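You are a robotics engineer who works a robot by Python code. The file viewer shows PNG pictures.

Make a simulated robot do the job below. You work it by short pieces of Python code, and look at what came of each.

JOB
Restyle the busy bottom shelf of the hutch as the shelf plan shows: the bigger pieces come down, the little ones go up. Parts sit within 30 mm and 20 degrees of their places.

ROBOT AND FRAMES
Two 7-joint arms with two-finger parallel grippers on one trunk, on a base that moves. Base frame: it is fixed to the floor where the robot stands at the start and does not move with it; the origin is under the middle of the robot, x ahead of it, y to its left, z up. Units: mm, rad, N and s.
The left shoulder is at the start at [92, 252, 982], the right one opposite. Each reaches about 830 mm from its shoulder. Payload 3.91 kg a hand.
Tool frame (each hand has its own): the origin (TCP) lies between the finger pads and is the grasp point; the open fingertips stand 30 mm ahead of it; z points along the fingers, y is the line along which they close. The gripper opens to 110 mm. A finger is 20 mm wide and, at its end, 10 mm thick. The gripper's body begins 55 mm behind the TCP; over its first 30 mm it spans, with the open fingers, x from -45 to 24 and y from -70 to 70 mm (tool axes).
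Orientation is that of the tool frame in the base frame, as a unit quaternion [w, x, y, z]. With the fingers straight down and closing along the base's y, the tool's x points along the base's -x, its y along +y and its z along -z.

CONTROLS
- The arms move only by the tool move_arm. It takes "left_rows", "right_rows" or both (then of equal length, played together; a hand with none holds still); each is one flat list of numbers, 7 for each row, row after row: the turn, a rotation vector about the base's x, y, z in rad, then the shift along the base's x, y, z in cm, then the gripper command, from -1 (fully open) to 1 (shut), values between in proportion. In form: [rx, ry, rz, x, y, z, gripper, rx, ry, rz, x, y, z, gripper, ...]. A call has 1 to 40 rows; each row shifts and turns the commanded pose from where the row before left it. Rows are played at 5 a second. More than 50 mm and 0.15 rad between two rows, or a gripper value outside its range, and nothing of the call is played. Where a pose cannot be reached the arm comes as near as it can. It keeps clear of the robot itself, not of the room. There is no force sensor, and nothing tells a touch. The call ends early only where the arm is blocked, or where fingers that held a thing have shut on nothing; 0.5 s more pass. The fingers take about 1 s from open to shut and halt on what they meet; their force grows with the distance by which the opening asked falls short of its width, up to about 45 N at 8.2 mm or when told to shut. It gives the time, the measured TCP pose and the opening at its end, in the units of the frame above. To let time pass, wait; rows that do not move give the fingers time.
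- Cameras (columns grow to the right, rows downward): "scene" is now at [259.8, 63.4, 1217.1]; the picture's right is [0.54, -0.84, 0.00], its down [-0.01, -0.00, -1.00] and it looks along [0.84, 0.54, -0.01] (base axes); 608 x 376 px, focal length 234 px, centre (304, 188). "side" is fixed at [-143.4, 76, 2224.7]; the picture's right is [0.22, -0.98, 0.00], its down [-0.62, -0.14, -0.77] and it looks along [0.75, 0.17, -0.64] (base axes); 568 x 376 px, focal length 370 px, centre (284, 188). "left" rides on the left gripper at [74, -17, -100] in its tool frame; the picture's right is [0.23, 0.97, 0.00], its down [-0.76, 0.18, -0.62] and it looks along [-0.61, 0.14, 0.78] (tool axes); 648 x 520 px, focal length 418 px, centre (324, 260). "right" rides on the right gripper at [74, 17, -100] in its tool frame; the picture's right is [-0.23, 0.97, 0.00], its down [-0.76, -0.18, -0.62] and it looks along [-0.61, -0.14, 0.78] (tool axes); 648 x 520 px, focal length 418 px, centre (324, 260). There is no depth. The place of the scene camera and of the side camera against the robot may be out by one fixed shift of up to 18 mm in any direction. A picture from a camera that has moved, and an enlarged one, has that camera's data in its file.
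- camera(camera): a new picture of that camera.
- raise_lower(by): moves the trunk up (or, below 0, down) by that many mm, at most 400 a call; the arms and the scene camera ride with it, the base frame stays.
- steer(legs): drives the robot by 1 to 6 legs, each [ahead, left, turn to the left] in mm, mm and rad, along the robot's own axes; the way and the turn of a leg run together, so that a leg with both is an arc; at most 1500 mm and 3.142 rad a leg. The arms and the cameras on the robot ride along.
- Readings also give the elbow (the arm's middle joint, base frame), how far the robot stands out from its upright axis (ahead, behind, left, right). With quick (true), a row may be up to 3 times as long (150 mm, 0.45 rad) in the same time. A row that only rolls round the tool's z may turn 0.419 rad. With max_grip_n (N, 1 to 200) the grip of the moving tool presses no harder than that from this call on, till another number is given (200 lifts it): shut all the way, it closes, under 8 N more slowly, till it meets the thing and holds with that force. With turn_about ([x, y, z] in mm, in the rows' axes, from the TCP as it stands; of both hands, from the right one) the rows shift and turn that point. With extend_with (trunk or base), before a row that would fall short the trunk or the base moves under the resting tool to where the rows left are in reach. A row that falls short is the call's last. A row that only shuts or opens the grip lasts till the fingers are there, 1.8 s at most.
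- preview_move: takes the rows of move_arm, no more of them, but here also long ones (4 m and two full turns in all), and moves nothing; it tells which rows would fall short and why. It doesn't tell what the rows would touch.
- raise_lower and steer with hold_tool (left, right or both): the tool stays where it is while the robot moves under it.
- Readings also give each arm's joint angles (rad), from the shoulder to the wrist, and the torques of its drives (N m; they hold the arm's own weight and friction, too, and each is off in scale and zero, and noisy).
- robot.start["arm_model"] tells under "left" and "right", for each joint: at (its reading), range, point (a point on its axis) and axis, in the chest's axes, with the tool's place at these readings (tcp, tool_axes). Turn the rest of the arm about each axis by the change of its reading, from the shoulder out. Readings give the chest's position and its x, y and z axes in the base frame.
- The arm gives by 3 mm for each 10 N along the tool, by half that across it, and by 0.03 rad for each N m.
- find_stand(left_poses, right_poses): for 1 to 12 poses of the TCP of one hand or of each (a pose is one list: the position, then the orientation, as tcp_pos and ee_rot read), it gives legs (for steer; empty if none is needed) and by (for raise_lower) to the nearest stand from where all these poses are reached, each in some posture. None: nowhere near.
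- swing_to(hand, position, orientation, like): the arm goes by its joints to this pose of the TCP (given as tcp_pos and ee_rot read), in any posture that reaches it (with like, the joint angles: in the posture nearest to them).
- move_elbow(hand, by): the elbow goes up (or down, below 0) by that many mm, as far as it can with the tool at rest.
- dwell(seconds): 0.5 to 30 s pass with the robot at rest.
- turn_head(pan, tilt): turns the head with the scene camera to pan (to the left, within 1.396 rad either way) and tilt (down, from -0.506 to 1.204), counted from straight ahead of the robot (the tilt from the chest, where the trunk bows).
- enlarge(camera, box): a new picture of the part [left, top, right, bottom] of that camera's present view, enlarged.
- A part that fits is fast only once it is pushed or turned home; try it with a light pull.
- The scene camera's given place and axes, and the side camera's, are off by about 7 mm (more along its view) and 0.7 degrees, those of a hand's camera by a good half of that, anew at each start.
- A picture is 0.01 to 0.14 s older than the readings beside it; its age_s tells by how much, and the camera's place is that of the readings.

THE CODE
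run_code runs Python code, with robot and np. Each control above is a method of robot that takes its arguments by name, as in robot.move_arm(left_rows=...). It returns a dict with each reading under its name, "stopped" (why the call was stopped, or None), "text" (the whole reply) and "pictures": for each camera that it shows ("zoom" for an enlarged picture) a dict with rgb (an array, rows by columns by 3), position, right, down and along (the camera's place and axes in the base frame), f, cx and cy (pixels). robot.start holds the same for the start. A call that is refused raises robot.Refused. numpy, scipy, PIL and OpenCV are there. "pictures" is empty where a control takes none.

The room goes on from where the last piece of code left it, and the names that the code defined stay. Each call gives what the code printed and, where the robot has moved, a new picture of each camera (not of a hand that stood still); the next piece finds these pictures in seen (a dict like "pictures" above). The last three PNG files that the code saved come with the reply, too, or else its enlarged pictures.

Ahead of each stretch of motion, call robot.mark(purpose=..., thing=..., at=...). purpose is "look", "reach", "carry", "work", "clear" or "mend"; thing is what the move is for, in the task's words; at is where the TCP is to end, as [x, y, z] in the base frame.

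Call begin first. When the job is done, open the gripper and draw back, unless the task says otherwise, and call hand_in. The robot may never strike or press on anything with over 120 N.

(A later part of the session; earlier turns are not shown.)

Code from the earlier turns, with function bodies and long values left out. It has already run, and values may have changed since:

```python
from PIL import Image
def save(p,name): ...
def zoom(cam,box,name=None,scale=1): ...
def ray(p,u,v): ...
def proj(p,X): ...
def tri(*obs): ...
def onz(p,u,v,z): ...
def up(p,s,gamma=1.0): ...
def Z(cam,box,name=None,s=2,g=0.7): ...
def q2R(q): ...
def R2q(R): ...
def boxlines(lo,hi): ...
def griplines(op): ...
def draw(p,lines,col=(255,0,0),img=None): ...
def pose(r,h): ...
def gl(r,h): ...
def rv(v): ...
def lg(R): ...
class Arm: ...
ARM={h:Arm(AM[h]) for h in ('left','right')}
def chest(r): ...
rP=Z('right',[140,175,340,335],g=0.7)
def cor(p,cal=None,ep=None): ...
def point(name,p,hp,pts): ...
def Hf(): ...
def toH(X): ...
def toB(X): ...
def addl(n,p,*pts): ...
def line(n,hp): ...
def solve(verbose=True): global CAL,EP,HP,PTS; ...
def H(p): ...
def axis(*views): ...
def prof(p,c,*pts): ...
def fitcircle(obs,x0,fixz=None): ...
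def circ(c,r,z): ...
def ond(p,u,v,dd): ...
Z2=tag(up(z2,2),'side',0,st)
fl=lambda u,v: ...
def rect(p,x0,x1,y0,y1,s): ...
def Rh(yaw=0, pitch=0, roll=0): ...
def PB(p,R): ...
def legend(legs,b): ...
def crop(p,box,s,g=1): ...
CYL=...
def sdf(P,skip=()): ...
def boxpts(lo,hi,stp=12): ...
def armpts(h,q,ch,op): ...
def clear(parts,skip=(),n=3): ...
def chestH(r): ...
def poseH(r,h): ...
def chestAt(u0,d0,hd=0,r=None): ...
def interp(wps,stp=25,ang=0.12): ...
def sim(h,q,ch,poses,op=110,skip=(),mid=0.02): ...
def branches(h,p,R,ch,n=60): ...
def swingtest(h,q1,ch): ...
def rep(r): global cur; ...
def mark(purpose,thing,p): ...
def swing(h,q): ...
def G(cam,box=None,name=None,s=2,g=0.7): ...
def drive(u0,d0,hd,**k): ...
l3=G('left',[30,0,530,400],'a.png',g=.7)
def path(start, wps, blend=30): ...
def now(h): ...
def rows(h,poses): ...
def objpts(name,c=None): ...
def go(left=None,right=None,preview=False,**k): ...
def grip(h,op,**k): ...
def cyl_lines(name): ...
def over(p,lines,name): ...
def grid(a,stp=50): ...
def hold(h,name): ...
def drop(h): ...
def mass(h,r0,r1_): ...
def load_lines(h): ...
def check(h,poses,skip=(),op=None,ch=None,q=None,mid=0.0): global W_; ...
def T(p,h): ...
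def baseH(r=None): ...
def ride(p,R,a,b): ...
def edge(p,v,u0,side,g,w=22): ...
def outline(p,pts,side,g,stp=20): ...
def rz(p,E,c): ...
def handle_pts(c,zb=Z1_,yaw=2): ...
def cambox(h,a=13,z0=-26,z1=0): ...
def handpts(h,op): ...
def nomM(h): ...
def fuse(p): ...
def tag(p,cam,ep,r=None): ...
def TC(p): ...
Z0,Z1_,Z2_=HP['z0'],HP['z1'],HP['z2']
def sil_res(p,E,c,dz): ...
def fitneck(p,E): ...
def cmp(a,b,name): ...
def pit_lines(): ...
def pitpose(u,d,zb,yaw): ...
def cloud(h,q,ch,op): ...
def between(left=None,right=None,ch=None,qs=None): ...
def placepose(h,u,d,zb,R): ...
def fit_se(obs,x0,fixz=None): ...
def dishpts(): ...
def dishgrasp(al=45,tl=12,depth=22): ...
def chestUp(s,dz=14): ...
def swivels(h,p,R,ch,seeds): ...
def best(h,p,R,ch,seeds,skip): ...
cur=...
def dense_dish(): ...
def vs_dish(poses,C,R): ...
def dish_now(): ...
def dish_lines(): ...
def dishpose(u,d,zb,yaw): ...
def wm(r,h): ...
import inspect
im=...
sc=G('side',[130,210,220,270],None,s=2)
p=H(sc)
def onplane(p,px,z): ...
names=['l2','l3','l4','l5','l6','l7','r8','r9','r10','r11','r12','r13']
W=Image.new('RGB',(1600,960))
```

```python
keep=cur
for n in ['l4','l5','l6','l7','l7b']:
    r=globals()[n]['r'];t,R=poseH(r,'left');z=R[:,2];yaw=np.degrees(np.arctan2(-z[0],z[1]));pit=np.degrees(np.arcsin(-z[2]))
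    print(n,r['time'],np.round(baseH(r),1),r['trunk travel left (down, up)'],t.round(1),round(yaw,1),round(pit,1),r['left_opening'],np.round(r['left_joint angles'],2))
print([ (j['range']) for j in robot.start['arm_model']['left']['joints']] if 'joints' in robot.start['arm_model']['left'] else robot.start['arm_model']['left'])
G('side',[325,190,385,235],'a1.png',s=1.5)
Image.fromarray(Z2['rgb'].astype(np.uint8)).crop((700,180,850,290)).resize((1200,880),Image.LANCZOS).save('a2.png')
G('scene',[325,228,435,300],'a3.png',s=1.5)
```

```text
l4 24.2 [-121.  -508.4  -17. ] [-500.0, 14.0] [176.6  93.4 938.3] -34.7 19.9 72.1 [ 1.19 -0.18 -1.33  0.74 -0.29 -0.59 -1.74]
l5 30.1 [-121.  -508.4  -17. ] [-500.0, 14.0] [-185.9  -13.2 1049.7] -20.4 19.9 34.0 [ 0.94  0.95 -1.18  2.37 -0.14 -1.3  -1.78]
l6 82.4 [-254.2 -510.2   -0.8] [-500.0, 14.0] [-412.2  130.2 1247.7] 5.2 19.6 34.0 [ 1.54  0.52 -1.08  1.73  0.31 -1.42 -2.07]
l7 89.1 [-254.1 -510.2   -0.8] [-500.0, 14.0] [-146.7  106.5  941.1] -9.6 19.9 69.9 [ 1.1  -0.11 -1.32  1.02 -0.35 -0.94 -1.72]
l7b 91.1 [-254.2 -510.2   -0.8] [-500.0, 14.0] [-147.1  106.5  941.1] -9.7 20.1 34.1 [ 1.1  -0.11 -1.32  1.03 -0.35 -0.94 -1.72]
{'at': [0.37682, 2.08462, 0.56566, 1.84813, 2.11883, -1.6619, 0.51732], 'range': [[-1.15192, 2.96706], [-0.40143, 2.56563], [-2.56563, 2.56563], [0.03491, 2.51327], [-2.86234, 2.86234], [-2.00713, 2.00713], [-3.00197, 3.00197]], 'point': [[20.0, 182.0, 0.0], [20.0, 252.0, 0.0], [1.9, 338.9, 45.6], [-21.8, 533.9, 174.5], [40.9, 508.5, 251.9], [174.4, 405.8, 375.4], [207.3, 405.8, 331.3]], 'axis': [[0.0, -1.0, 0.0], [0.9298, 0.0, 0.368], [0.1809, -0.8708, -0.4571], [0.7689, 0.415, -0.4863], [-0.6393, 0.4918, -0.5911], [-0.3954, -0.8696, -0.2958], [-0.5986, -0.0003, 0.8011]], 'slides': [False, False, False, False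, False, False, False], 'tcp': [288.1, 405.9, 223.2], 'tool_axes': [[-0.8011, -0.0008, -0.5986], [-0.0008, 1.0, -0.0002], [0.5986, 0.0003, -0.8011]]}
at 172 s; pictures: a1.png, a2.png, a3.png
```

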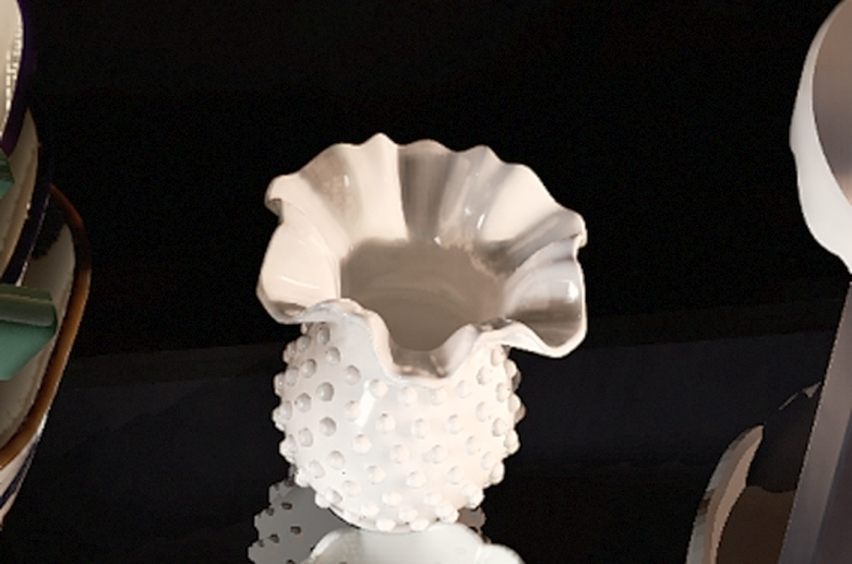

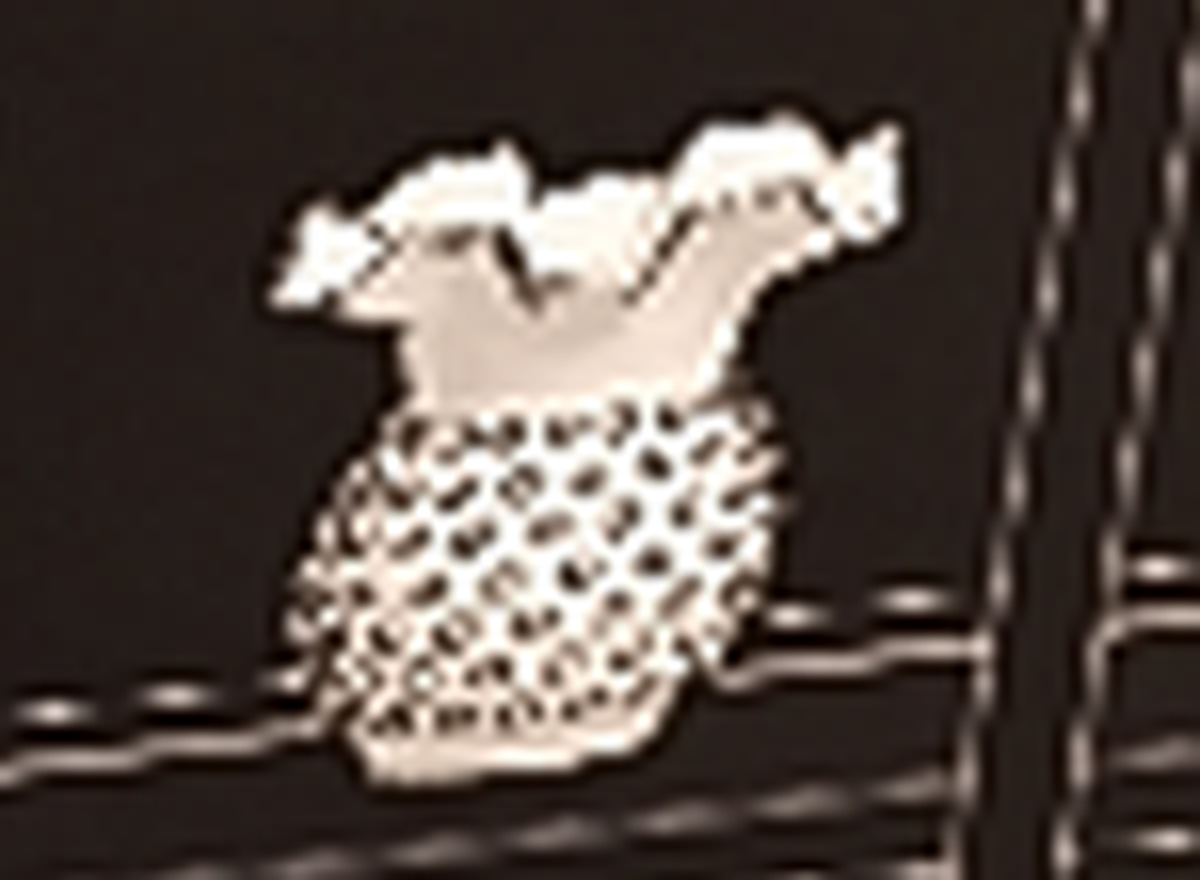

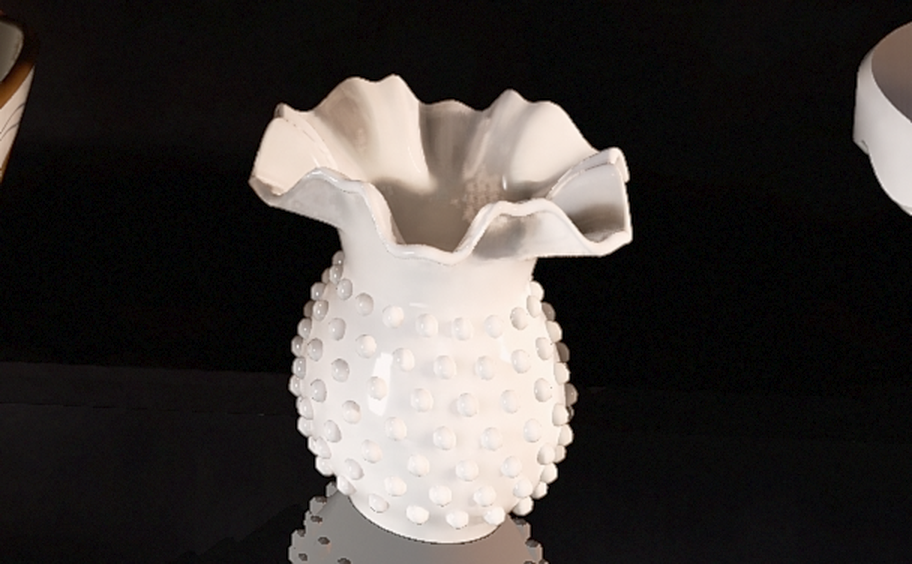

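```python
def handclear(p,R,op,skip):
    parts={k:(P@R.T+p,r_) for k,(P,r_) in handpts('left',op).items()}
    parts['wrist']=(np.array([p-R[:,2]*s for s in(170,200,230)]),50)
    return sorted([(v[0],k,v[1]) for k,v in clear(parts,skip).items()])[:3]
for n,ys in(('cR',(-40,-35,-30,-25,-20,0,5,10,15)),('cL',(0,5,10,15,22,27,32,37))):
    for pit in(20,30):
        print(n,pit)
        for yw in ys:print('  ',yw,handclear(np.array([CYL[n][0],CYL[n][1],1248.5]),Rh(yw,pit,0),62,(n,)))
```

```text
cR 20
   -40 [(2.9, 'wallL', 'wrist'), (13.5, 'butter', 'finger'), (17.3, 'cL', 'body')]
   -35 [(13.5, 'butter', 'finger'), (21.8, 'wallL', 'wrist'), (21.9, 'cL', 'body')]
   -30 [(13.9, 'butter', 'finger'), (25.4, 'cL', 'body'), (40.5, 'wallL', 'wrist')]
   -25 [(14.7, 'butter', 'finger'), (30.0, 'cL', 'body'), (57.2, 'wallL', 'wrist')]
   -20 [(15.9, 'butter', 'finger'), (35.3, 'cL', 'body'), (57.3, 'mid', 'body')]
   0 [(14.5, 'butter', 'body'), (49.1, 'cL', 'finger'), (49.7, 'mullL', 'body')]
   5 [(8.6, 'butter', 'body'), (42.2, 'mullL', 'body'), (48.9, 'cL', 'finger')]
   10 [(2.3, 'butter', 'body'), (30.8, 'mullL', 'wrist'), (49.0, 'cL', 'finger')]
   15 [(-3.4, 'butter', 'body'), (17.0, 'mullL', 'wrist'), (49.6, 'cL', 'finger')]
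cR 30
   -40 [(5.4, 'wallL', 'wrist'), (13.9, 'butter', 'finger'), (14.6, 'cL', 'body')]
   -35 [(13.9, 'butter', 'finger'), (21.3, 'cL', 'body'), (22.4, 'wallL', 'wrist')]
   -30 [(14.2, 'butter', 'finger'), (25.3, 'cL', 'body'), (39.7, 'wallL', 'wrist')]
   -25 [(15.0, 'butter', 'finger'), (30.2, 'cL', 'body'), (56.8, 'mid', 'finger')]
   -20 [(16.1, 'butter', 'finger'), (34.9, 'cL', 'body'), (56.8, 'mid', 'finger')]
   0 [(16.8, 'butter', 'body'), (48.8, 'cL', 'finger'), (50.4, 'mullL', 'body')]
   5 [(10.2, 'butter', 'body'), (42.7, 'mullL', 'wrist'), (49.0, 'cL', 'finger')]
   10 [(5.2, 'butter', 'body'), (29.9, 'mullL', 'wrist'), (48.9, 'cL', 'finger')]
   15 [(4.7, 'butter', 'body'), (17.0, 'mullL', 'wrist'), (48.1, 'cL', 'finger')]
cL 20
   0 [(7.7, 'wallL', 'body'), (48.7, 'cR', 'finger'), (57.3, 'mid', 'body')]
   5 [(11.7, 'wallL', 'body'), (47.8, 'cR', 'finger'), (57.3, 'mid', 'body')]
   10 [(16.1, 'wallL', 'body'), (42.9, 'cR', 'body'), (57.3, 'mid', 'body')]
   15 [(15.0, 'wallL', 'finger'), (37.6, 'cR', 'body'), (57.3, 'mid', 'body')]
   22 [(12.9, 'wallL', 'finger'), (30.1, 'cR', 'body'), (57.3, 'mid', 'body')]
   27 [(11.9, 'wallL', 'finger'), (25.6, 'cR', 'body'), (57.3, 'mid', 'body')]
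   32 [(11.2, 'wallL', 'finger'), (22.0, 'cR', 'body'), (57.3, 'mid', 'body')]
   37 [(11.0, 'wallL', 'finger'), (17.5, 'cR', 'body'), (48.4, 'mullL', 'wrist')]
cL 30
   0 [(7.7, 'wallL', 'body'), (48.6, 'cR', 'finger'), (56.8, 'mid', 'finger')]
   5 [(11.1, 'wallL', 'body'), (47.7, 'cR', 'finger'), (56.8, 'mid', 'finger')]
   10 [(14.8, 'wallL', 'body'), (42.5, 'cR', 'body'), (56.8, 'mid', 'finger')]
   15 [(15.1, 'wallL', 'finger'), (37.1, 'cR', 'body'), (56.8, 'mid', 'finger')]
   22 [(13.1, 'wallL', 'finger'), (30.4, 'cR', 'body'), (56.8, 'mid', 'finger')]
   27 [(12.2, 'wallL', 'finger'), (25.5, 'cR', 'body'), (56.8, 'mid', 'finger')]
   32 [(11.6, 'wallL', 'finger'), (21.5, 'cR', 'body'), (56.8, 'mid', 'finger')]
   37 [(11.4, 'wallL', 'finger'), (14.8, 'cR', 'body'), (53.8, 'mullL', 'wrist')]
at 172 s; pictures: none, as the robot has not moved
```

```python
for n,ys in(('cR',(-32,-28,2,5)),('cL',(8,10,28,32))):
    for pit in(20,25,30):
        for yw in ys:print(n,pit,yw,handclear(np.array([CYL[n][0],CYL[n][1],1248.5]),Rh(yw,pit,180),60,(n,)))
PT=25
gR=np.array([-412.7,130,1248.5]);gL=np.array([-529,133.5,1248.5])
def hz(R):
    a=R[:,2]*[1,1,0];return a/np.linalg.norm(a)
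RA,RB,RC,RDD=[Rh(y_,PT,180) for y_ in(-30,3,30,10)]
def full(start):
    return path(start,[(gR-hz(RA)*210+[0,0,25],RA,60,40),(gR,RA,60,20),(gR,RB,60,15),(gR-hz(RB)*85,RB,60,20),(gL-hz(RC)*100,RC,60,20),(gL,RC,60,20),(gL,RDD,60,15),(gL-hz(RDD)*250,RDD,60,30)],blend=10)
SA=baseH();pl,Rl=poseH(cur,'left')
for S in[(0,-497,5),(-50,-497,0),(-100,-497,0),(-100,-497,8),(-150,-497,0),(-150,-497,-8),(-200,-497,0)]:
    a,Ra=ride(pl,Rl,SA,S);P=full((a,Ra,26));print(S,a.round());q=check('left',P,ch=chestAt(*S),skip=('cR','cL'));between(left=P,ch=chestAt(*S))
```

```text
cR 20 -32 [(14.6, 'butter', 'finger'), (23.9, 'cL', 'body'), (33.0, 'wallL', 'wrist')]
cR 20 -28 [(15.1, 'butter', 'finger'), (27.1, 'cL', 'body'), (36.6, 'mid', 'cam')]
cR 20 2 [(12.0, 'butter', 'body'), (42.8, 'mid', 'cam'), (46.5, 'mullL', 'body')]
cR 20 5 [(8.6, 'butter', 'body'), (42.2, 'mullL', 'body'), (42.3, 'mid', 'cam')]
cR 25 -32 [(14.7, 'butter', 'finger'), (24.2, 'cL', 'body'), (32.5, 'wallL', 'wrist')]
cR 25 -28 [(15.2, 'butter', 'finger'), (27.3, 'cL', 'body'), (47.0, 'wallL', 'wrist')]
cR 25 2 [(13.6, 'butter', 'body'), (46.9, 'mullL', 'body'), (50.2, 'cL', 'finger')]
cR 25 5 [(9.4, 'butter', 'body'), (42.8, 'mullL', 'body'), (49.9, 'cL', 'finger')]
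cR 30 -32 [(14.9, 'butter', 'finger'), (23.6, 'cL', 'body'), (32.7, 'wallL', 'wrist')]
cR 30 -28 [(15.4, 'butter', 'finger'), (27.2, 'cL', 'body'), (46.6, 'wallL', 'wrist')]
cR 30 2 [(14.1, 'butter', 'body'), (47.5, 'mullL', 'body'), (50.0, 'cL', 'finger')]
cR 30 5 [(10.2, 'butter', 'body'), (42.7, 'mullL', 'wrist'), (50.0, 'cL', 'finger')]
cL 20 8 [(14.3, 'wallL', 'body'), (39.7, 'mid', 'cam'), (45.2, 'cR', 'body')]
cL 20 10 [(16.1, 'wallL', 'body'), (39.1, 'mid', 'cam'), (42.9, 'cR', 'body')]
cL 20 28 [(12.6, 'wallL', 'finger'), (24.8, 'cR', 'body'), (32.5, 'mid', 'cam')]
cL 20 32 [(12.1, 'wallL', 'finger'), (22.0, 'cR', 'body'), (30.1, 'mid', 'cam')]
cL 25 8 [(13.8, 'wallL', 'body'), (45.0, 'cR', 'body'), (50.2, 'mid', 'cam')]
cL 25 10 [(15.5, 'wallL', 'body'), (42.9, 'cR', 'body'), (49.7, 'mid', 'cam')]
cL 25 28 [(12.7, 'wallL', 'finger'), (25.1, 'cR', 'body'), (43.3, 'mid', 'cam')]
cL 25 32 [(12.2, 'wallL', 'finger'), (22.1, 'cR', 'body'), (42.0, 'mid', 'cam')]
cL 30 8 [(13.2, 'wallL', 'body'), (44.8, 'cR', 'body'), (56.8, 'mid', 'finger')]
cL 30 10 [(14.8, 'wallL', 'body'), (42.5, 'cR', 'body'), (56.8, 'mid', 'finger')]
cL 30 28 [(12.9, 'wallL', 'finger'), (24.6, 'cR', 'body'), (54.2, 'mid', 'cam')]
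cL 30 32 [(12.4, 'wallL', 'finger'), (21.5, 'cR', 'body'), (53.0, 'mid', 'cam')]
(0, -497, 5) [-213. -216. 1571.]
left 73 rows; ik 0.0001 margins [0.78 0.79 1.61 0.19 0.72 0.43 1.97] elbow [-577. -562. 1283.] 
   [(13.5, 'wallL', 'finger', 55), (14.7, 'butter', 'finger', 24), (41.8, 'mullL', 'body', 39), (43.5, 'mid', 'cam', 54), (85.3, 'back', 'finger', 55), (90.7, 'top', 'wrist', 54), (106.9, 'caddy', 'wrist', 54)]
between (313.8, 'cam', 'finger', 41)
(-50, -497, 0) [-238. -198. 1571.]
left 72 rows; ik 0.0001 margins [0.78 0.7  1.65 0.03 0.68 0.43 1.87] elbow [-625. -538. 1296.] 
   [(13.4, 'wallL', 'finger', 54), (14.8, 'butter', 'finger', 24), (41.8, 'mullL', 'body', 38), (43.7, 'mid', 'cam', 53), (85.2, 'back', 'finger', 54), (88.8, 'top', 'wrist', 53), (105.0, 'caddy', 'wrist', 53)]
between (296.8, 'cam', 'finger', 40)
(-100, -497, 0) [-288. -198. 1571.]
left 72 rows; ik 0.0508 margins [0.78 0.82 1.64 0.   0.81 0.31 1.76] elbow [-679. -488. 1302.] 
   [(13.5, 'wallL', 'finger', 54), (14.6, 'butter', 'finger', 23), (41.8, 'mullL', 'body', 37), (43.4, 'mid', 'cam', 53), (85.3, 'back', 'finger', 54), (87.4, 'top', 'wrist', 53), (103.6, 'caddy', 'wrist', 53)]
between (263.7, 'cam', 'finger', 40)
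(-100, -497, 8) [-327. -227. 1571.]
left 71 rows; ik 0.0001 margins [0.78 1.07 1.56 0.04 0.81 0.37 1.88] elbow [-680. -470. 1232.] 
   [(13.4, 'wallL', 'finger', 53), (14.8, 'butter', 'finger', 23), (41.8, 'mullL', 'body', 37), (43.6, 'mid', 'cam', 53), (85.1, 'back', 'finger', 53), (88.3, 'top', 'wrist', 52), (104.5, 'caddy', 'wrist', 52)]
between (245.2, 'cam', 'finger', 40)
(-150, -497, 0) [-338. -198. 1571.]
left 71 rows; ik 0.1036 margins [0.78 0.96 1.6  0.   0.81 0.   1.81] elbow [-630. -295. 1090.] 
   [(13.5, 'wallL', 'finger', 53), (14.7, 'butter', 'finger', 22), (41.8, 'mullL', 'body', 37), (43.5, 'mid', 'cam', 52), (85.2, 'back', 'finger', 53), (86.5, 'top', 'wrist', 52), (102.7, 'caddy', 'wrist', 52)]
between (237.5, 'cam', 'finger', 39)
(-150, -497, -8) [-294. -175. 1571.]
left 71 rows; ik 0.1873 margins [0.78 0.64 1.68 0.   0.81 0.13 1.74] elbow [-723. -404. 1293.] 
   [(13.4, 'wallL', 'finger', 53), (14.8, 'butter', 'finger', 23), (41.8, 'mullL', 'body', 37), (43.6, 'mid', 'cam', 53), (85.2, 'back', 'finger', 53), (86.2, 'top', 'wrist', 52), (102.4, 'caddy', 'wrist', 52)]
between (260.4, 'cam', 'finger', 39)
(-200, -497, 0) [-388. -198. 1571.]
left 70 rows; ik 0.1244 margins [0.78 1.06 1.54 0.   0.81 0.   1.76] elbow [-696. -271. 1160.] 
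   [(13.4, 'wallL', 'finger', 52), (14.8, 'butter', 'finger', 22), (41.8, 'mullL', 'body', 36), (43.7, 'mid', 'cam', 51), (85.2, 'back', 'finger', 52), (85.6, 'top', 'wrist', 51), (101.9, 'caddy', 'wrist', 51)]
between (219.5, 'cam', 'finger', 39)
at 172 s; pictures: none, as the robot has not moved
```

```python
for S in[SA,(99,-495,-3),(99,-495,8),(50,-497,0)]:
    a,Ra=ride(pl,Rl,SA,S);P=full((a,Ra,26));print(np.round(S,1),a.round());q=check('left',P,ch=chestAt(*S),skip=('cR','cL'));between(left=P,ch=chestAt(*S))
    q=np.array(cur['left_joint angles']);Q=[]
    for p_,R_,o_ in P:
        q=ARM['left'].ik(p_,R_,chestAt(*S),q)[0];Q.append(q)
    Q=np.array(Q);print('  qmin',Q.min(0).round(2),'qmax',Q.max(0).round(2),'step',np.abs(np.diff(Q,axis=0)).max().round(2))
```

```text
[  99.3 -495.   -13.4] [ -14. -161. 1571.]
left 77 rows; ik 0.0001 margins [0.77 0.14 1.3  0.35 0.4  0.42 1.95] elbow [-426. -587. 1289.] 
   [(13.5, 'wallL', 'finger', 59), (14.6, 'butter', 'finger', 28), (41.8, 'mullL', 'body', 42), (43.4, 'mid', 'cam', 58), (85.4, 'back', 'finger', 59), (90.9, 'top', 'wrist', 58), (107.1, 'caddy', 'wrist', 58)]
between (376.0, 'elbow', 'finger', 0)
  qmin [ 1.51  0.81 -1.27  1.32  0.76 -1.59 -0.96] qmax [ 2.2   2.43 -0.41  2.16  2.47 -0.57  1.05] step 0.2
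[  99 -495   -3] [ -73. -187. 1571.]
left 75 rows; ik 0.0001 margins [0.77 0.44 1.42 0.39 0.39 0.42 2.02] elbow [-454. -590. 1302.] 
   [(13.4, 'wallL', 'finger', 57), (14.8, 'butter', 'finger', 27), (41.8, 'mullL', 'body', 41), (43.6, 'mid', 'cam', 56), (85.2, 'back', 'finger', 57), (93.2, 'top', 'wrist', 56), (109.4, 'caddy', 'wrist', 56)]
between (373.6, 'elbow', 'finger', 26)
  qmin [ 1.34  0.81 -1.14  1.15  0.7  -1.58 -0.96] qmax [ 2.19  2.12 -0.44  2.12  2.47 -0.56  0.98] step 0.13
[  99 -495    8] [-128. -225. 1571.]
left 75 rows; ik 0.0001 margins [0.78 0.8  1.61 0.49 0.75 0.42 2.16] elbow [-475. -587. 1282.] 
   [(13.5, 'wallL', 'finger', 57), (14.6, 'butter', 'finger', 26), (41.8, 'mullL', 'body', 40), (43.4, 'mid', 'cam', 56), (85.4, 'back', 'finger', 57), (94.2, 'top', 'wrist', 26), (110.4, 'caddy', 'wrist', 26)]
between (318.2, 'elbow', 'finger', 26)
  qmin [ 1.27  0.79 -0.96  0.86  0.62 -1.58 -0.81] qmax [ 2.19  1.77 -0.5   2.02  2.11 -0.66  0.84] step 0.16
[  50 -497    0] [-138. -198. 1571.]
left 74 rows; ik 0.0001 margins [0.77 0.55 1.53 0.27 0.48 0.42 1.98] elbow [-512. -585. 1303.] 
   [(13.4, 'wallL', 'finger', 56), (14.8, 'butter', 'finger', 26), (41.8, 'mullL', 'body', 40), (43.6, 'mid', 'cam', 55), (85.2, 'back', 'finger', 56), (91.6, 'top', 'wrist', 55), (107.8, 'caddy', 'wrist', 55)]
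between (356.6, 'elbow', 'finger', 25)
  qmin [ 1.26  0.81 -1.03  1.26  0.6  -1.58 -0.82] qmax [ 2.19  2.01 -0.47  2.24  2.38 -0.66  1.02] step 0.13
at 172 s; pictures: none, as the robot has not moved
```

```python
gR=np.array([-413.2,130.5,1249]);gL=np.array([-529.2,134,1249])
P=path(now('left'),[(gR-hz(RA)*215+[0,0,25],RA,60,42),(gR-hz(RA)*50,RA,60,28),(gR,RA,60,14)],blend=70)
q=check('left',P);print(q.round(2));print(np.array([p for p,_,_ in P]).round())
go(left=P+path(P[-1],[(gR,RB,60,30)]),preview=True)
```

```text
left 27 rows; ik 0.0001 margins [0.77 0.5  1.35 0.61 0.39 0.42 2.07] elbow [-457. -315. 1254.] 
   [(9.0, 'cR', 'finger', 26), (14.9, 'butter', 'finger', 26), (25.7, 'cL', 'body', 25), (29.9, 'wallL', 'wrist', 24), (47.1, 'mid', 'cam', 26), (53.1, 'mullL', 'finger', 10), (87.3, 'back', 'finger', 26)]
[ 1.59  1.57 -1.14  1.3   2.18 -0.88 -0.74]
[[ -20. -159. 1567.]
 [ -34. -157. 1559.]
 [ -56. -152. 1546.]
 [ -85. -146. 1529.]
 [-120. -139. 1509.]
 [-155. -131. 1488.]
 [-191. -124. 1467.]
 [-227. -117. 1446.]
 [-262. -109. 1425.]
 [-298. -102. 1405.]
 [-333.  -95. 1384.]
 [-369.  -87. 1363.]
 [-404.  -80. 1342.]
 [-440.  -72. 1321.]
 [-474.  -64. 1301.]
 [-493.  -51. 1286.]
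 [-499.  -36. 1276.]
 [-496.  -18. 1269.]
 [-486.    4. 1264.]
 [-473.   28. 1259.]
 [-459.   51. 1255.]
 [-446.   74. 1251.]
 [-437.   89. 1250.]
 [-430.  101. 1249.]
 [-423.  113. 1249.]
 [-416.  125. 1249.]
 [-413.  130. 1249.]]
every row is in reach
at 172 s; pictures: scene, side
```

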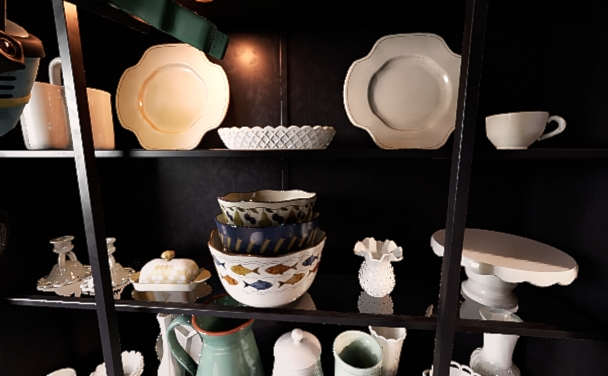

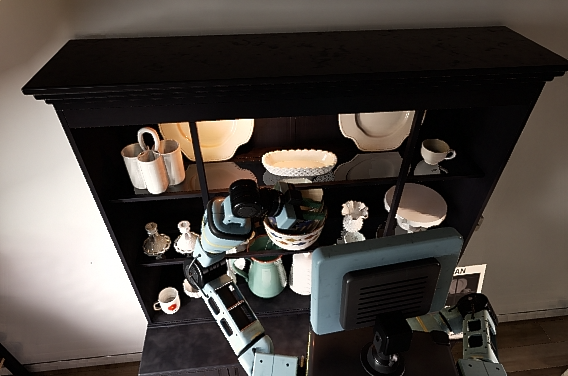

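```python
mark('reach','right candlestick',gR)
sA0=G('side',[110,190,260,290],None,s=2)
go(left=P)
l16=G('left',None,None,s=1.5);over(l16,cyl_lines('cR')[-3:],'a1.png')
sA1=G('side',[110,190,260,290],'a2.png',s=2)
q=np.array(cur['left_joint angles']);check('left',path(now('left'),[(gR,RB,34,15)]),skip=('cR',));print(wm(cur,'left'))
```

```text
t 177.5 stopped None base [  99.3 -495. ] -13.41 trunk [-500.0, 15.0]
  left [-412.9  133.2 1249.1] [ -30.   25. -180.] op 60.2 q [ 1.64  1.56 -1.18  1.29  2.18 -0.89 -0.74] elb [-455. -311. 1253.]
  right [ 142.2 -129.9 1001.2] [34.7  5.1 -0.1] op 109.8 q [ 1.55  0.39 -2.19  2.16 -0.71 -1.14 -1.14] elb [ 525. -263. 1160.]
["left joints allow a turn about the tool's z of: [2.269, -3.665]"]
left 15 rows; ik 0.0 margins [1.33 0.92 1.38 0.82 0.71 1.14 2.29] elbow [-462. -336. 1258.] 
   [(12.7, 'butter', 'body', 14), (26.2, 'cL', 'body', 0), (35.8, 'wallL', 'wrist', 0), (44.1, 'mullL', 'wrist', 14), (46.5, 'mid', 'cam', 0), (85.3, 'back', 'finger', 0), (92.8, 'top', 'wrist', 0)]
[ 1.   -0.06 -0.02]
at 178 s; pictures: scene, left, side, a1.png, a2.png
```

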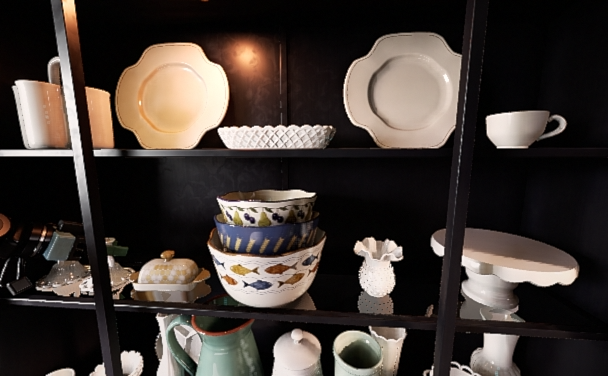

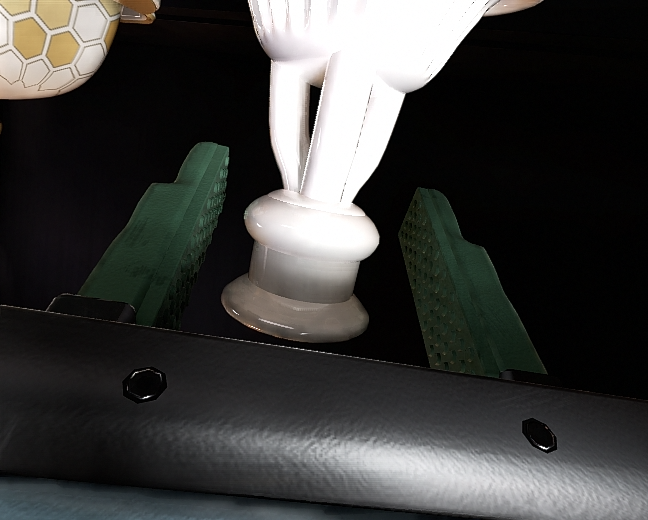

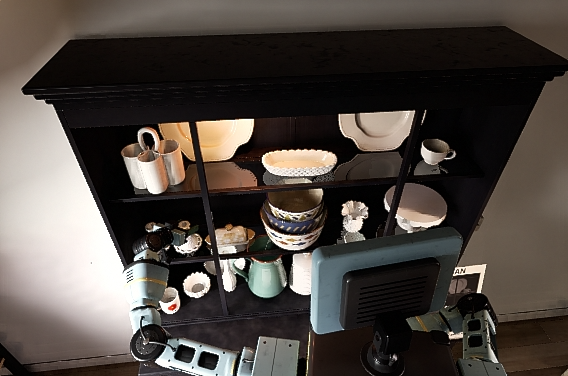

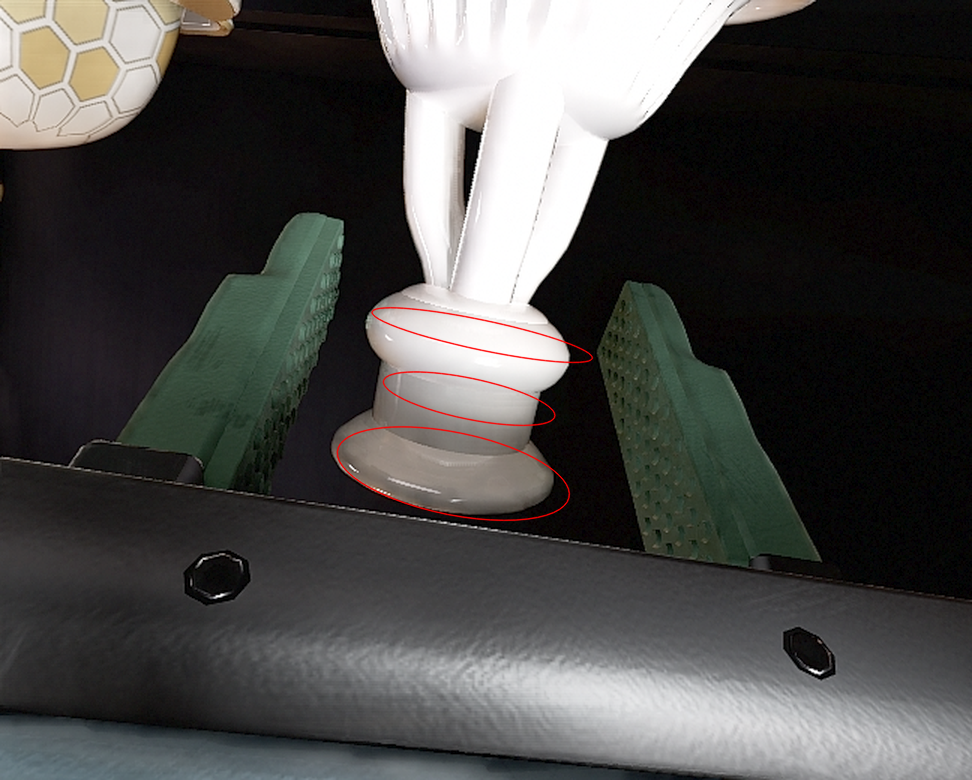

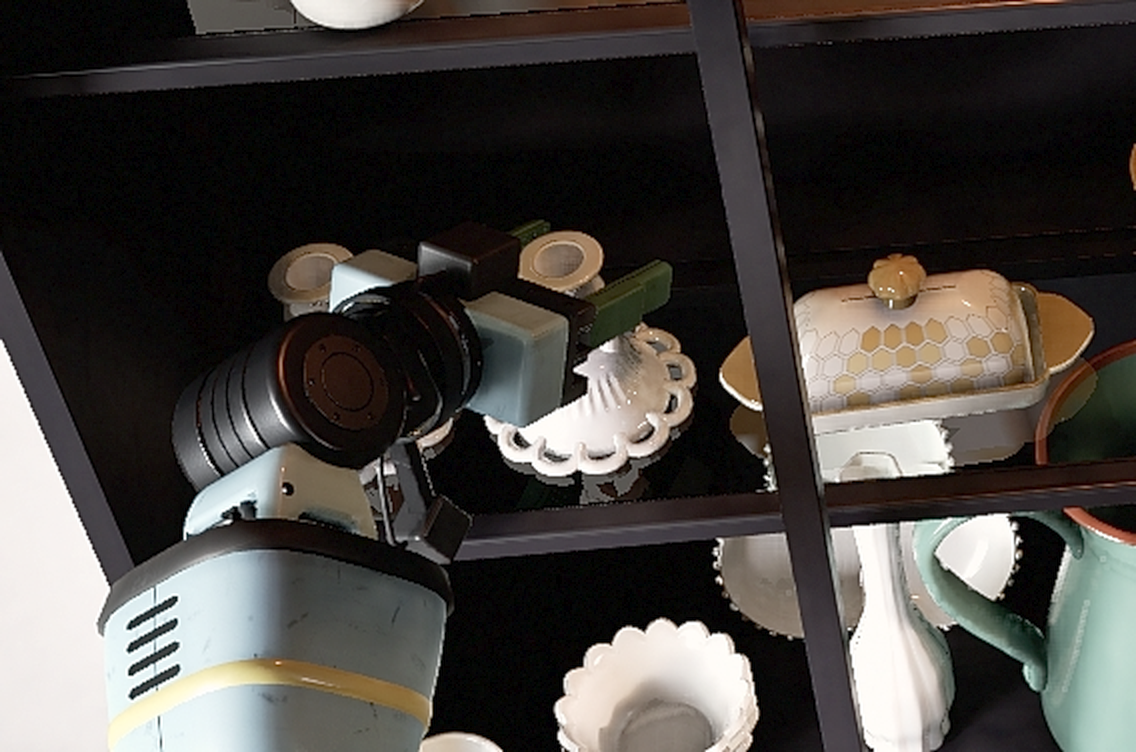

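```python
pl,Rl=poseH(cur,'left');g=pl-Rl[:,1]*2.5
go(left=[(g,Rl,45),(g,Rl,0),(g,Rl,0)],max_grip_n=30)
if 30<cur['left_opening']<42:
    g,Rg=poseH(cur,'left');Rz=lambda a:rv([0,0,np.radians(a)])
    mark('work','right candlestick',g)
    l17=G('left',None,None,s=1.5)
    P=path(now('left'),[(g+[0,0,5],Rg,0,5),(g+[0,0,5],Rz(32)@Rg,0,32),(g,Rz(32)@Rg,0,4)],blend=3)
    check('left',P,op=34,skip=('cR',))
    go(left=P);print(wm(cur,'left'))
    l18=G('left',None,None,s=1.5);cmp(l17,l18,'a1.png')
    sA2=G('side',[110,190,260,290],'a2.png',s=2)
    G('scene',[25,215,175,305],'a3.png',s=1.5)
```

```text
t 179.4 stopped None base [  99.3 -495. ] -13.41 trunk [-500.0, 15.0]
  left [-412.5  131.6 1248.9] [-30.2  25.2 179.9] op 34.2 q [ 1.64  1.57 -1.18  1.3   2.17 -0.89 -0.73] elb [-458. -311. 1256.]
  right [ 142.  -129.8 1001.3] [34.8  4.9 -0.1] op 109.8 q [ 1.55  0.39 -2.19  2.16 -0.71 -1.14 -1.14] elb [ 525. -265. 1166.]
["left joints allow a turn about the tool's z of: [2.269, -3.665]"]
left 11 rows; ik 0.0001 margins [1.33 0.92 1.39 0.83 0.7  1.11 2.28] elbow [-462. -335. 1258.] 
   [(13.0, 'butter', 'body', 10), (25.6, 'cL', 'body', 0), (33.2, 'wallL', 'wrist', 0), (45.5, 'mullL', 'wrist', 9), (50.6, 'mid', 'cam', 0), (88.4, 'top', 'wrist', 0), (92.7, 'back', 'finger', 0)]
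t 181.9 stopped None base [  99.3 -495. ] -13.41 trunk [-500.0, 15.0]
  left [-410.4  130.9 1248.6] [   1.9   25.  -179.8] op 34.2 q [ 1.56  1.64 -1.14  1.69  1.17 -0.74  0.48] elb [-461. -337. 1257.]
  right [ 141.9 -129.7 1001.1] [34.8  5.2  0. ] op 109.8 q [ 1.55  0.39 -2.19  2.16 -0.71 -1.14 -1.14] elb [ 524. -261. 1164.]
["left joints allow a turn about the tool's z of: [3.491, -2.443]"]
[ 1.01 -0.47  0.1 ]
at 182 s; pictures: scene, left, side, a1.png, a2.png, a3.png
```

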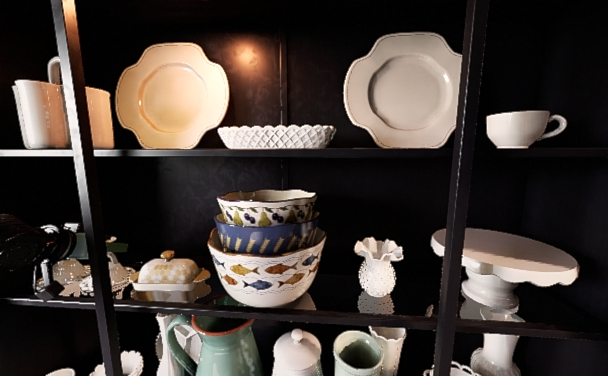

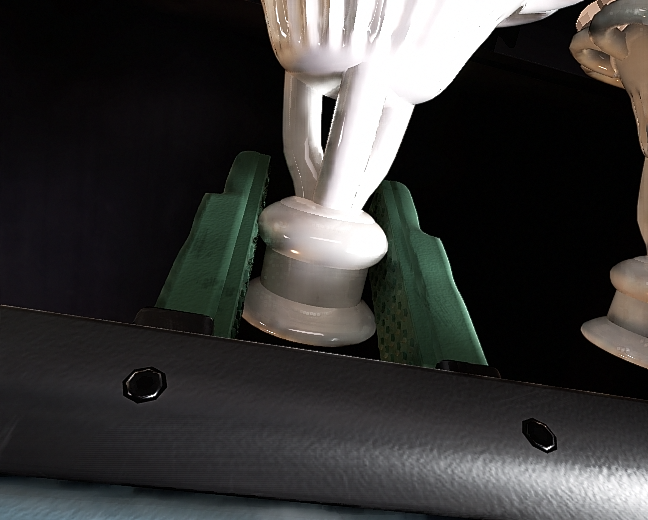

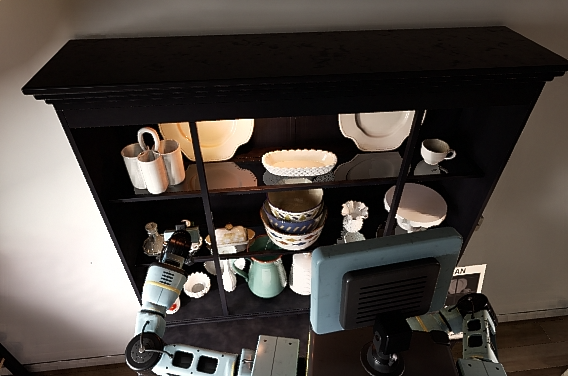

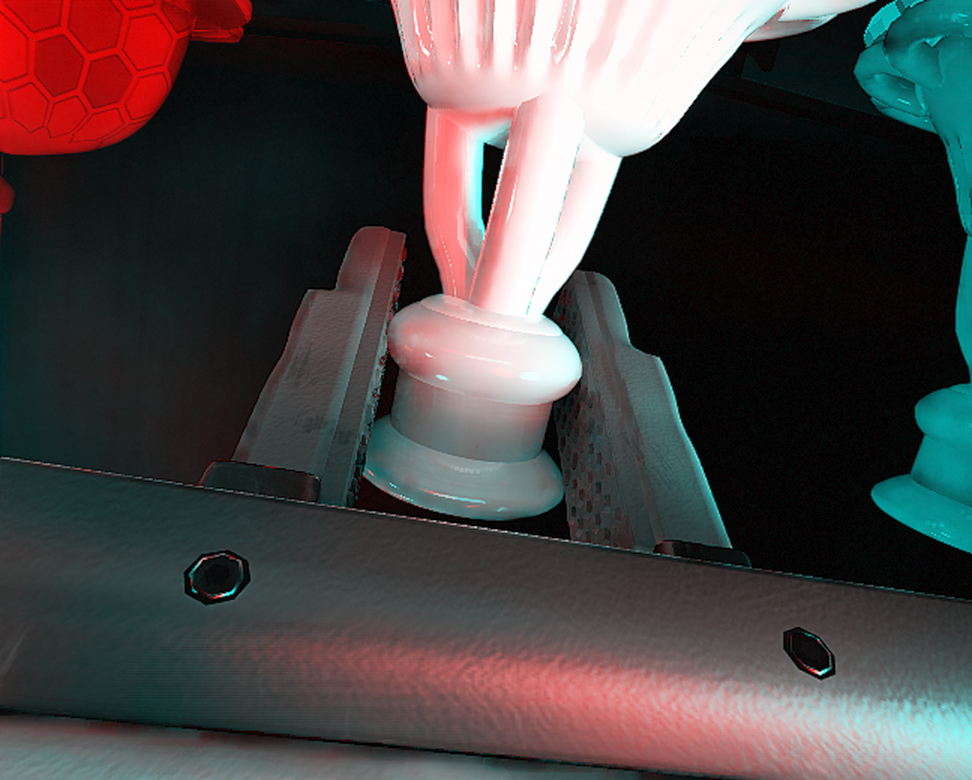

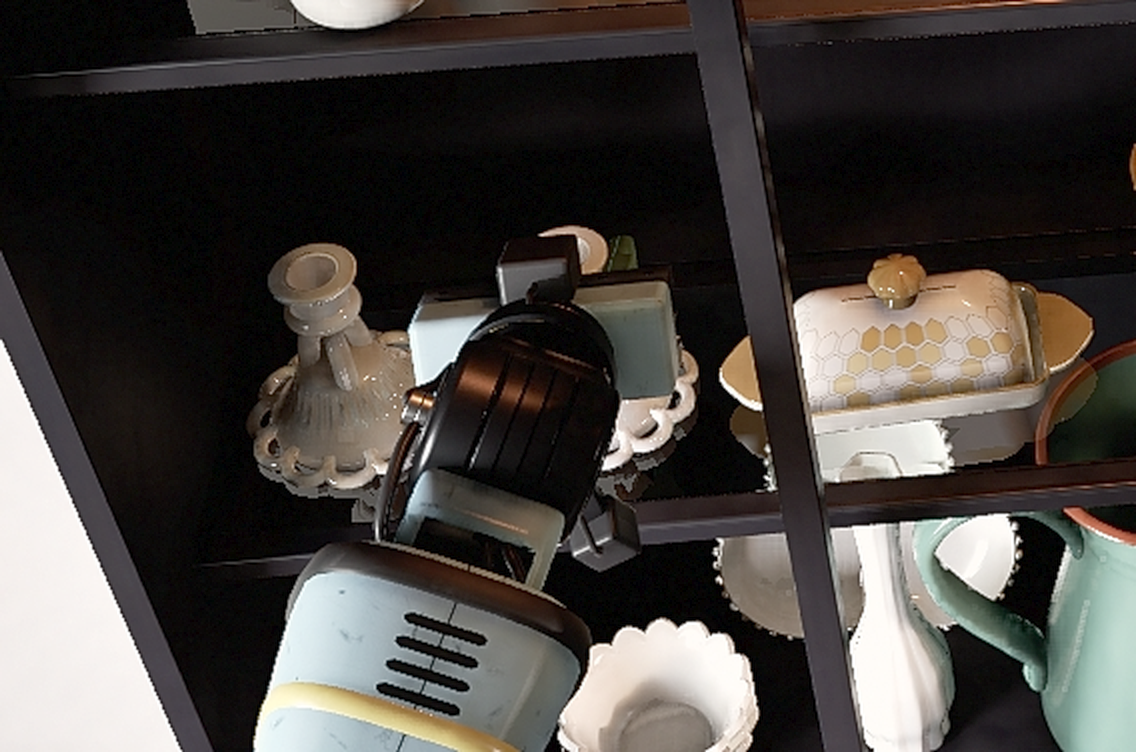

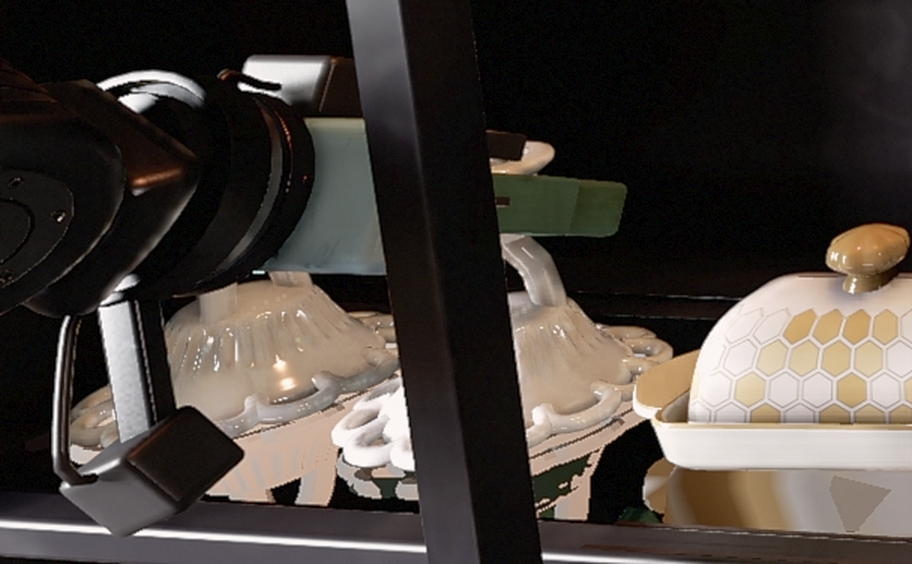

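```python
g,Rg=poseH(cur,'left')
CYL['cR']=(g[0],g[1]-1,CYL['cR'][2])
gL=np.array([-528,133,1249.])
wp=[(g-hz(Rg)*80,Rg,60,18),(gL-hz(RC)*85,RC,60,32),(gL,RC,60,15)]
P=path((g,Rg,60),wp,blend=22);q=check('left',P);print(q.round(2))
ok=min(v[0] for v in W_.values())>6
go(left=P,preview=True)
if ok:
    mark('clear','right candlestick',wp[0][0])
    grip('left',60)
    mark('reach','left candlestick',gL)
    if cur['left_opening']>56:
        go(left=path(now('left'),wp,blend=22))
        l19=G('left',None,None,s=1.5);over(l19,cyl_lines('cL')[-3:]+[np.array([poseH(cur,'left')[0]+[0,0,z] for z in(-45,25)])],'a1.png')
        sA3=G('side',[110,190,260,290],'a2.png',s=2)
```

```text
left 18 rows; ik 0.0 margins [1.4  0.68 1.39 0.55 1.69 0.97 1.99] elbow [-457. -315. 1254.] 
   [(8.6, 'cL', 'finger', 17), (10.5, 'cR', 'finger', 0), (14.1, 'wallL', 'finger', 17), (16.0, 'butter', 'finger', 1), (42.1, 'mullL', 'body', 2), (43.4, 'mid', 'cam', 17), (84.8, 'back', 'finger', 17)]
[ 1.57  1.58 -1.13  1.49  0.78 -0.95  0.84]
every row is in reach
t 182.7 stopped None base [  99.3 -495. ] -13.41 trunk [-500.0, 15.0]
  left [-410.1  130.9 1248.7] [   2.5   24.9 -179.8] op 60.0 q [ 1.56  1.64 -1.14  1.7   1.15 -0.75  0.5 ] elb [-459. -339. 1257.]
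  right [ 142.2 -129.9 1001. ] [34.8  5.  -0.1] op 109.8 q [ 1.55  0.39 -2.19  2.16 -0.71 -1.14 -1.14] elb [ 524. -261. 1164.]
["left joints allow a turn about the tool's z of: [3.491, -2.443]"]
t 186.8 stopped None base [  99.3 -495. ] -13.41 trunk [-500.0, 15.0]
  left [-529.   131.8 1250. ] [ 29.6  25.1 180. ] op 60.0 q [ 1.58  1.58 -1.14  1.48  0.8  -0.94  0.82] elb [-455. -316. 1254.]
  right [ 142.1 -130.  1001.3] [34.9  5.  -0. ] op 109.8 q [ 1.55  0.39 -2.19  2.16 -0.71 -1.13 -1.13] elb [ 524. -264. 1165.]
["left joints allow a turn about the tool's z of: [3.84, -2.094]"]
at 187 s; pictures: scene, left, side, a1.png, a2.png
```

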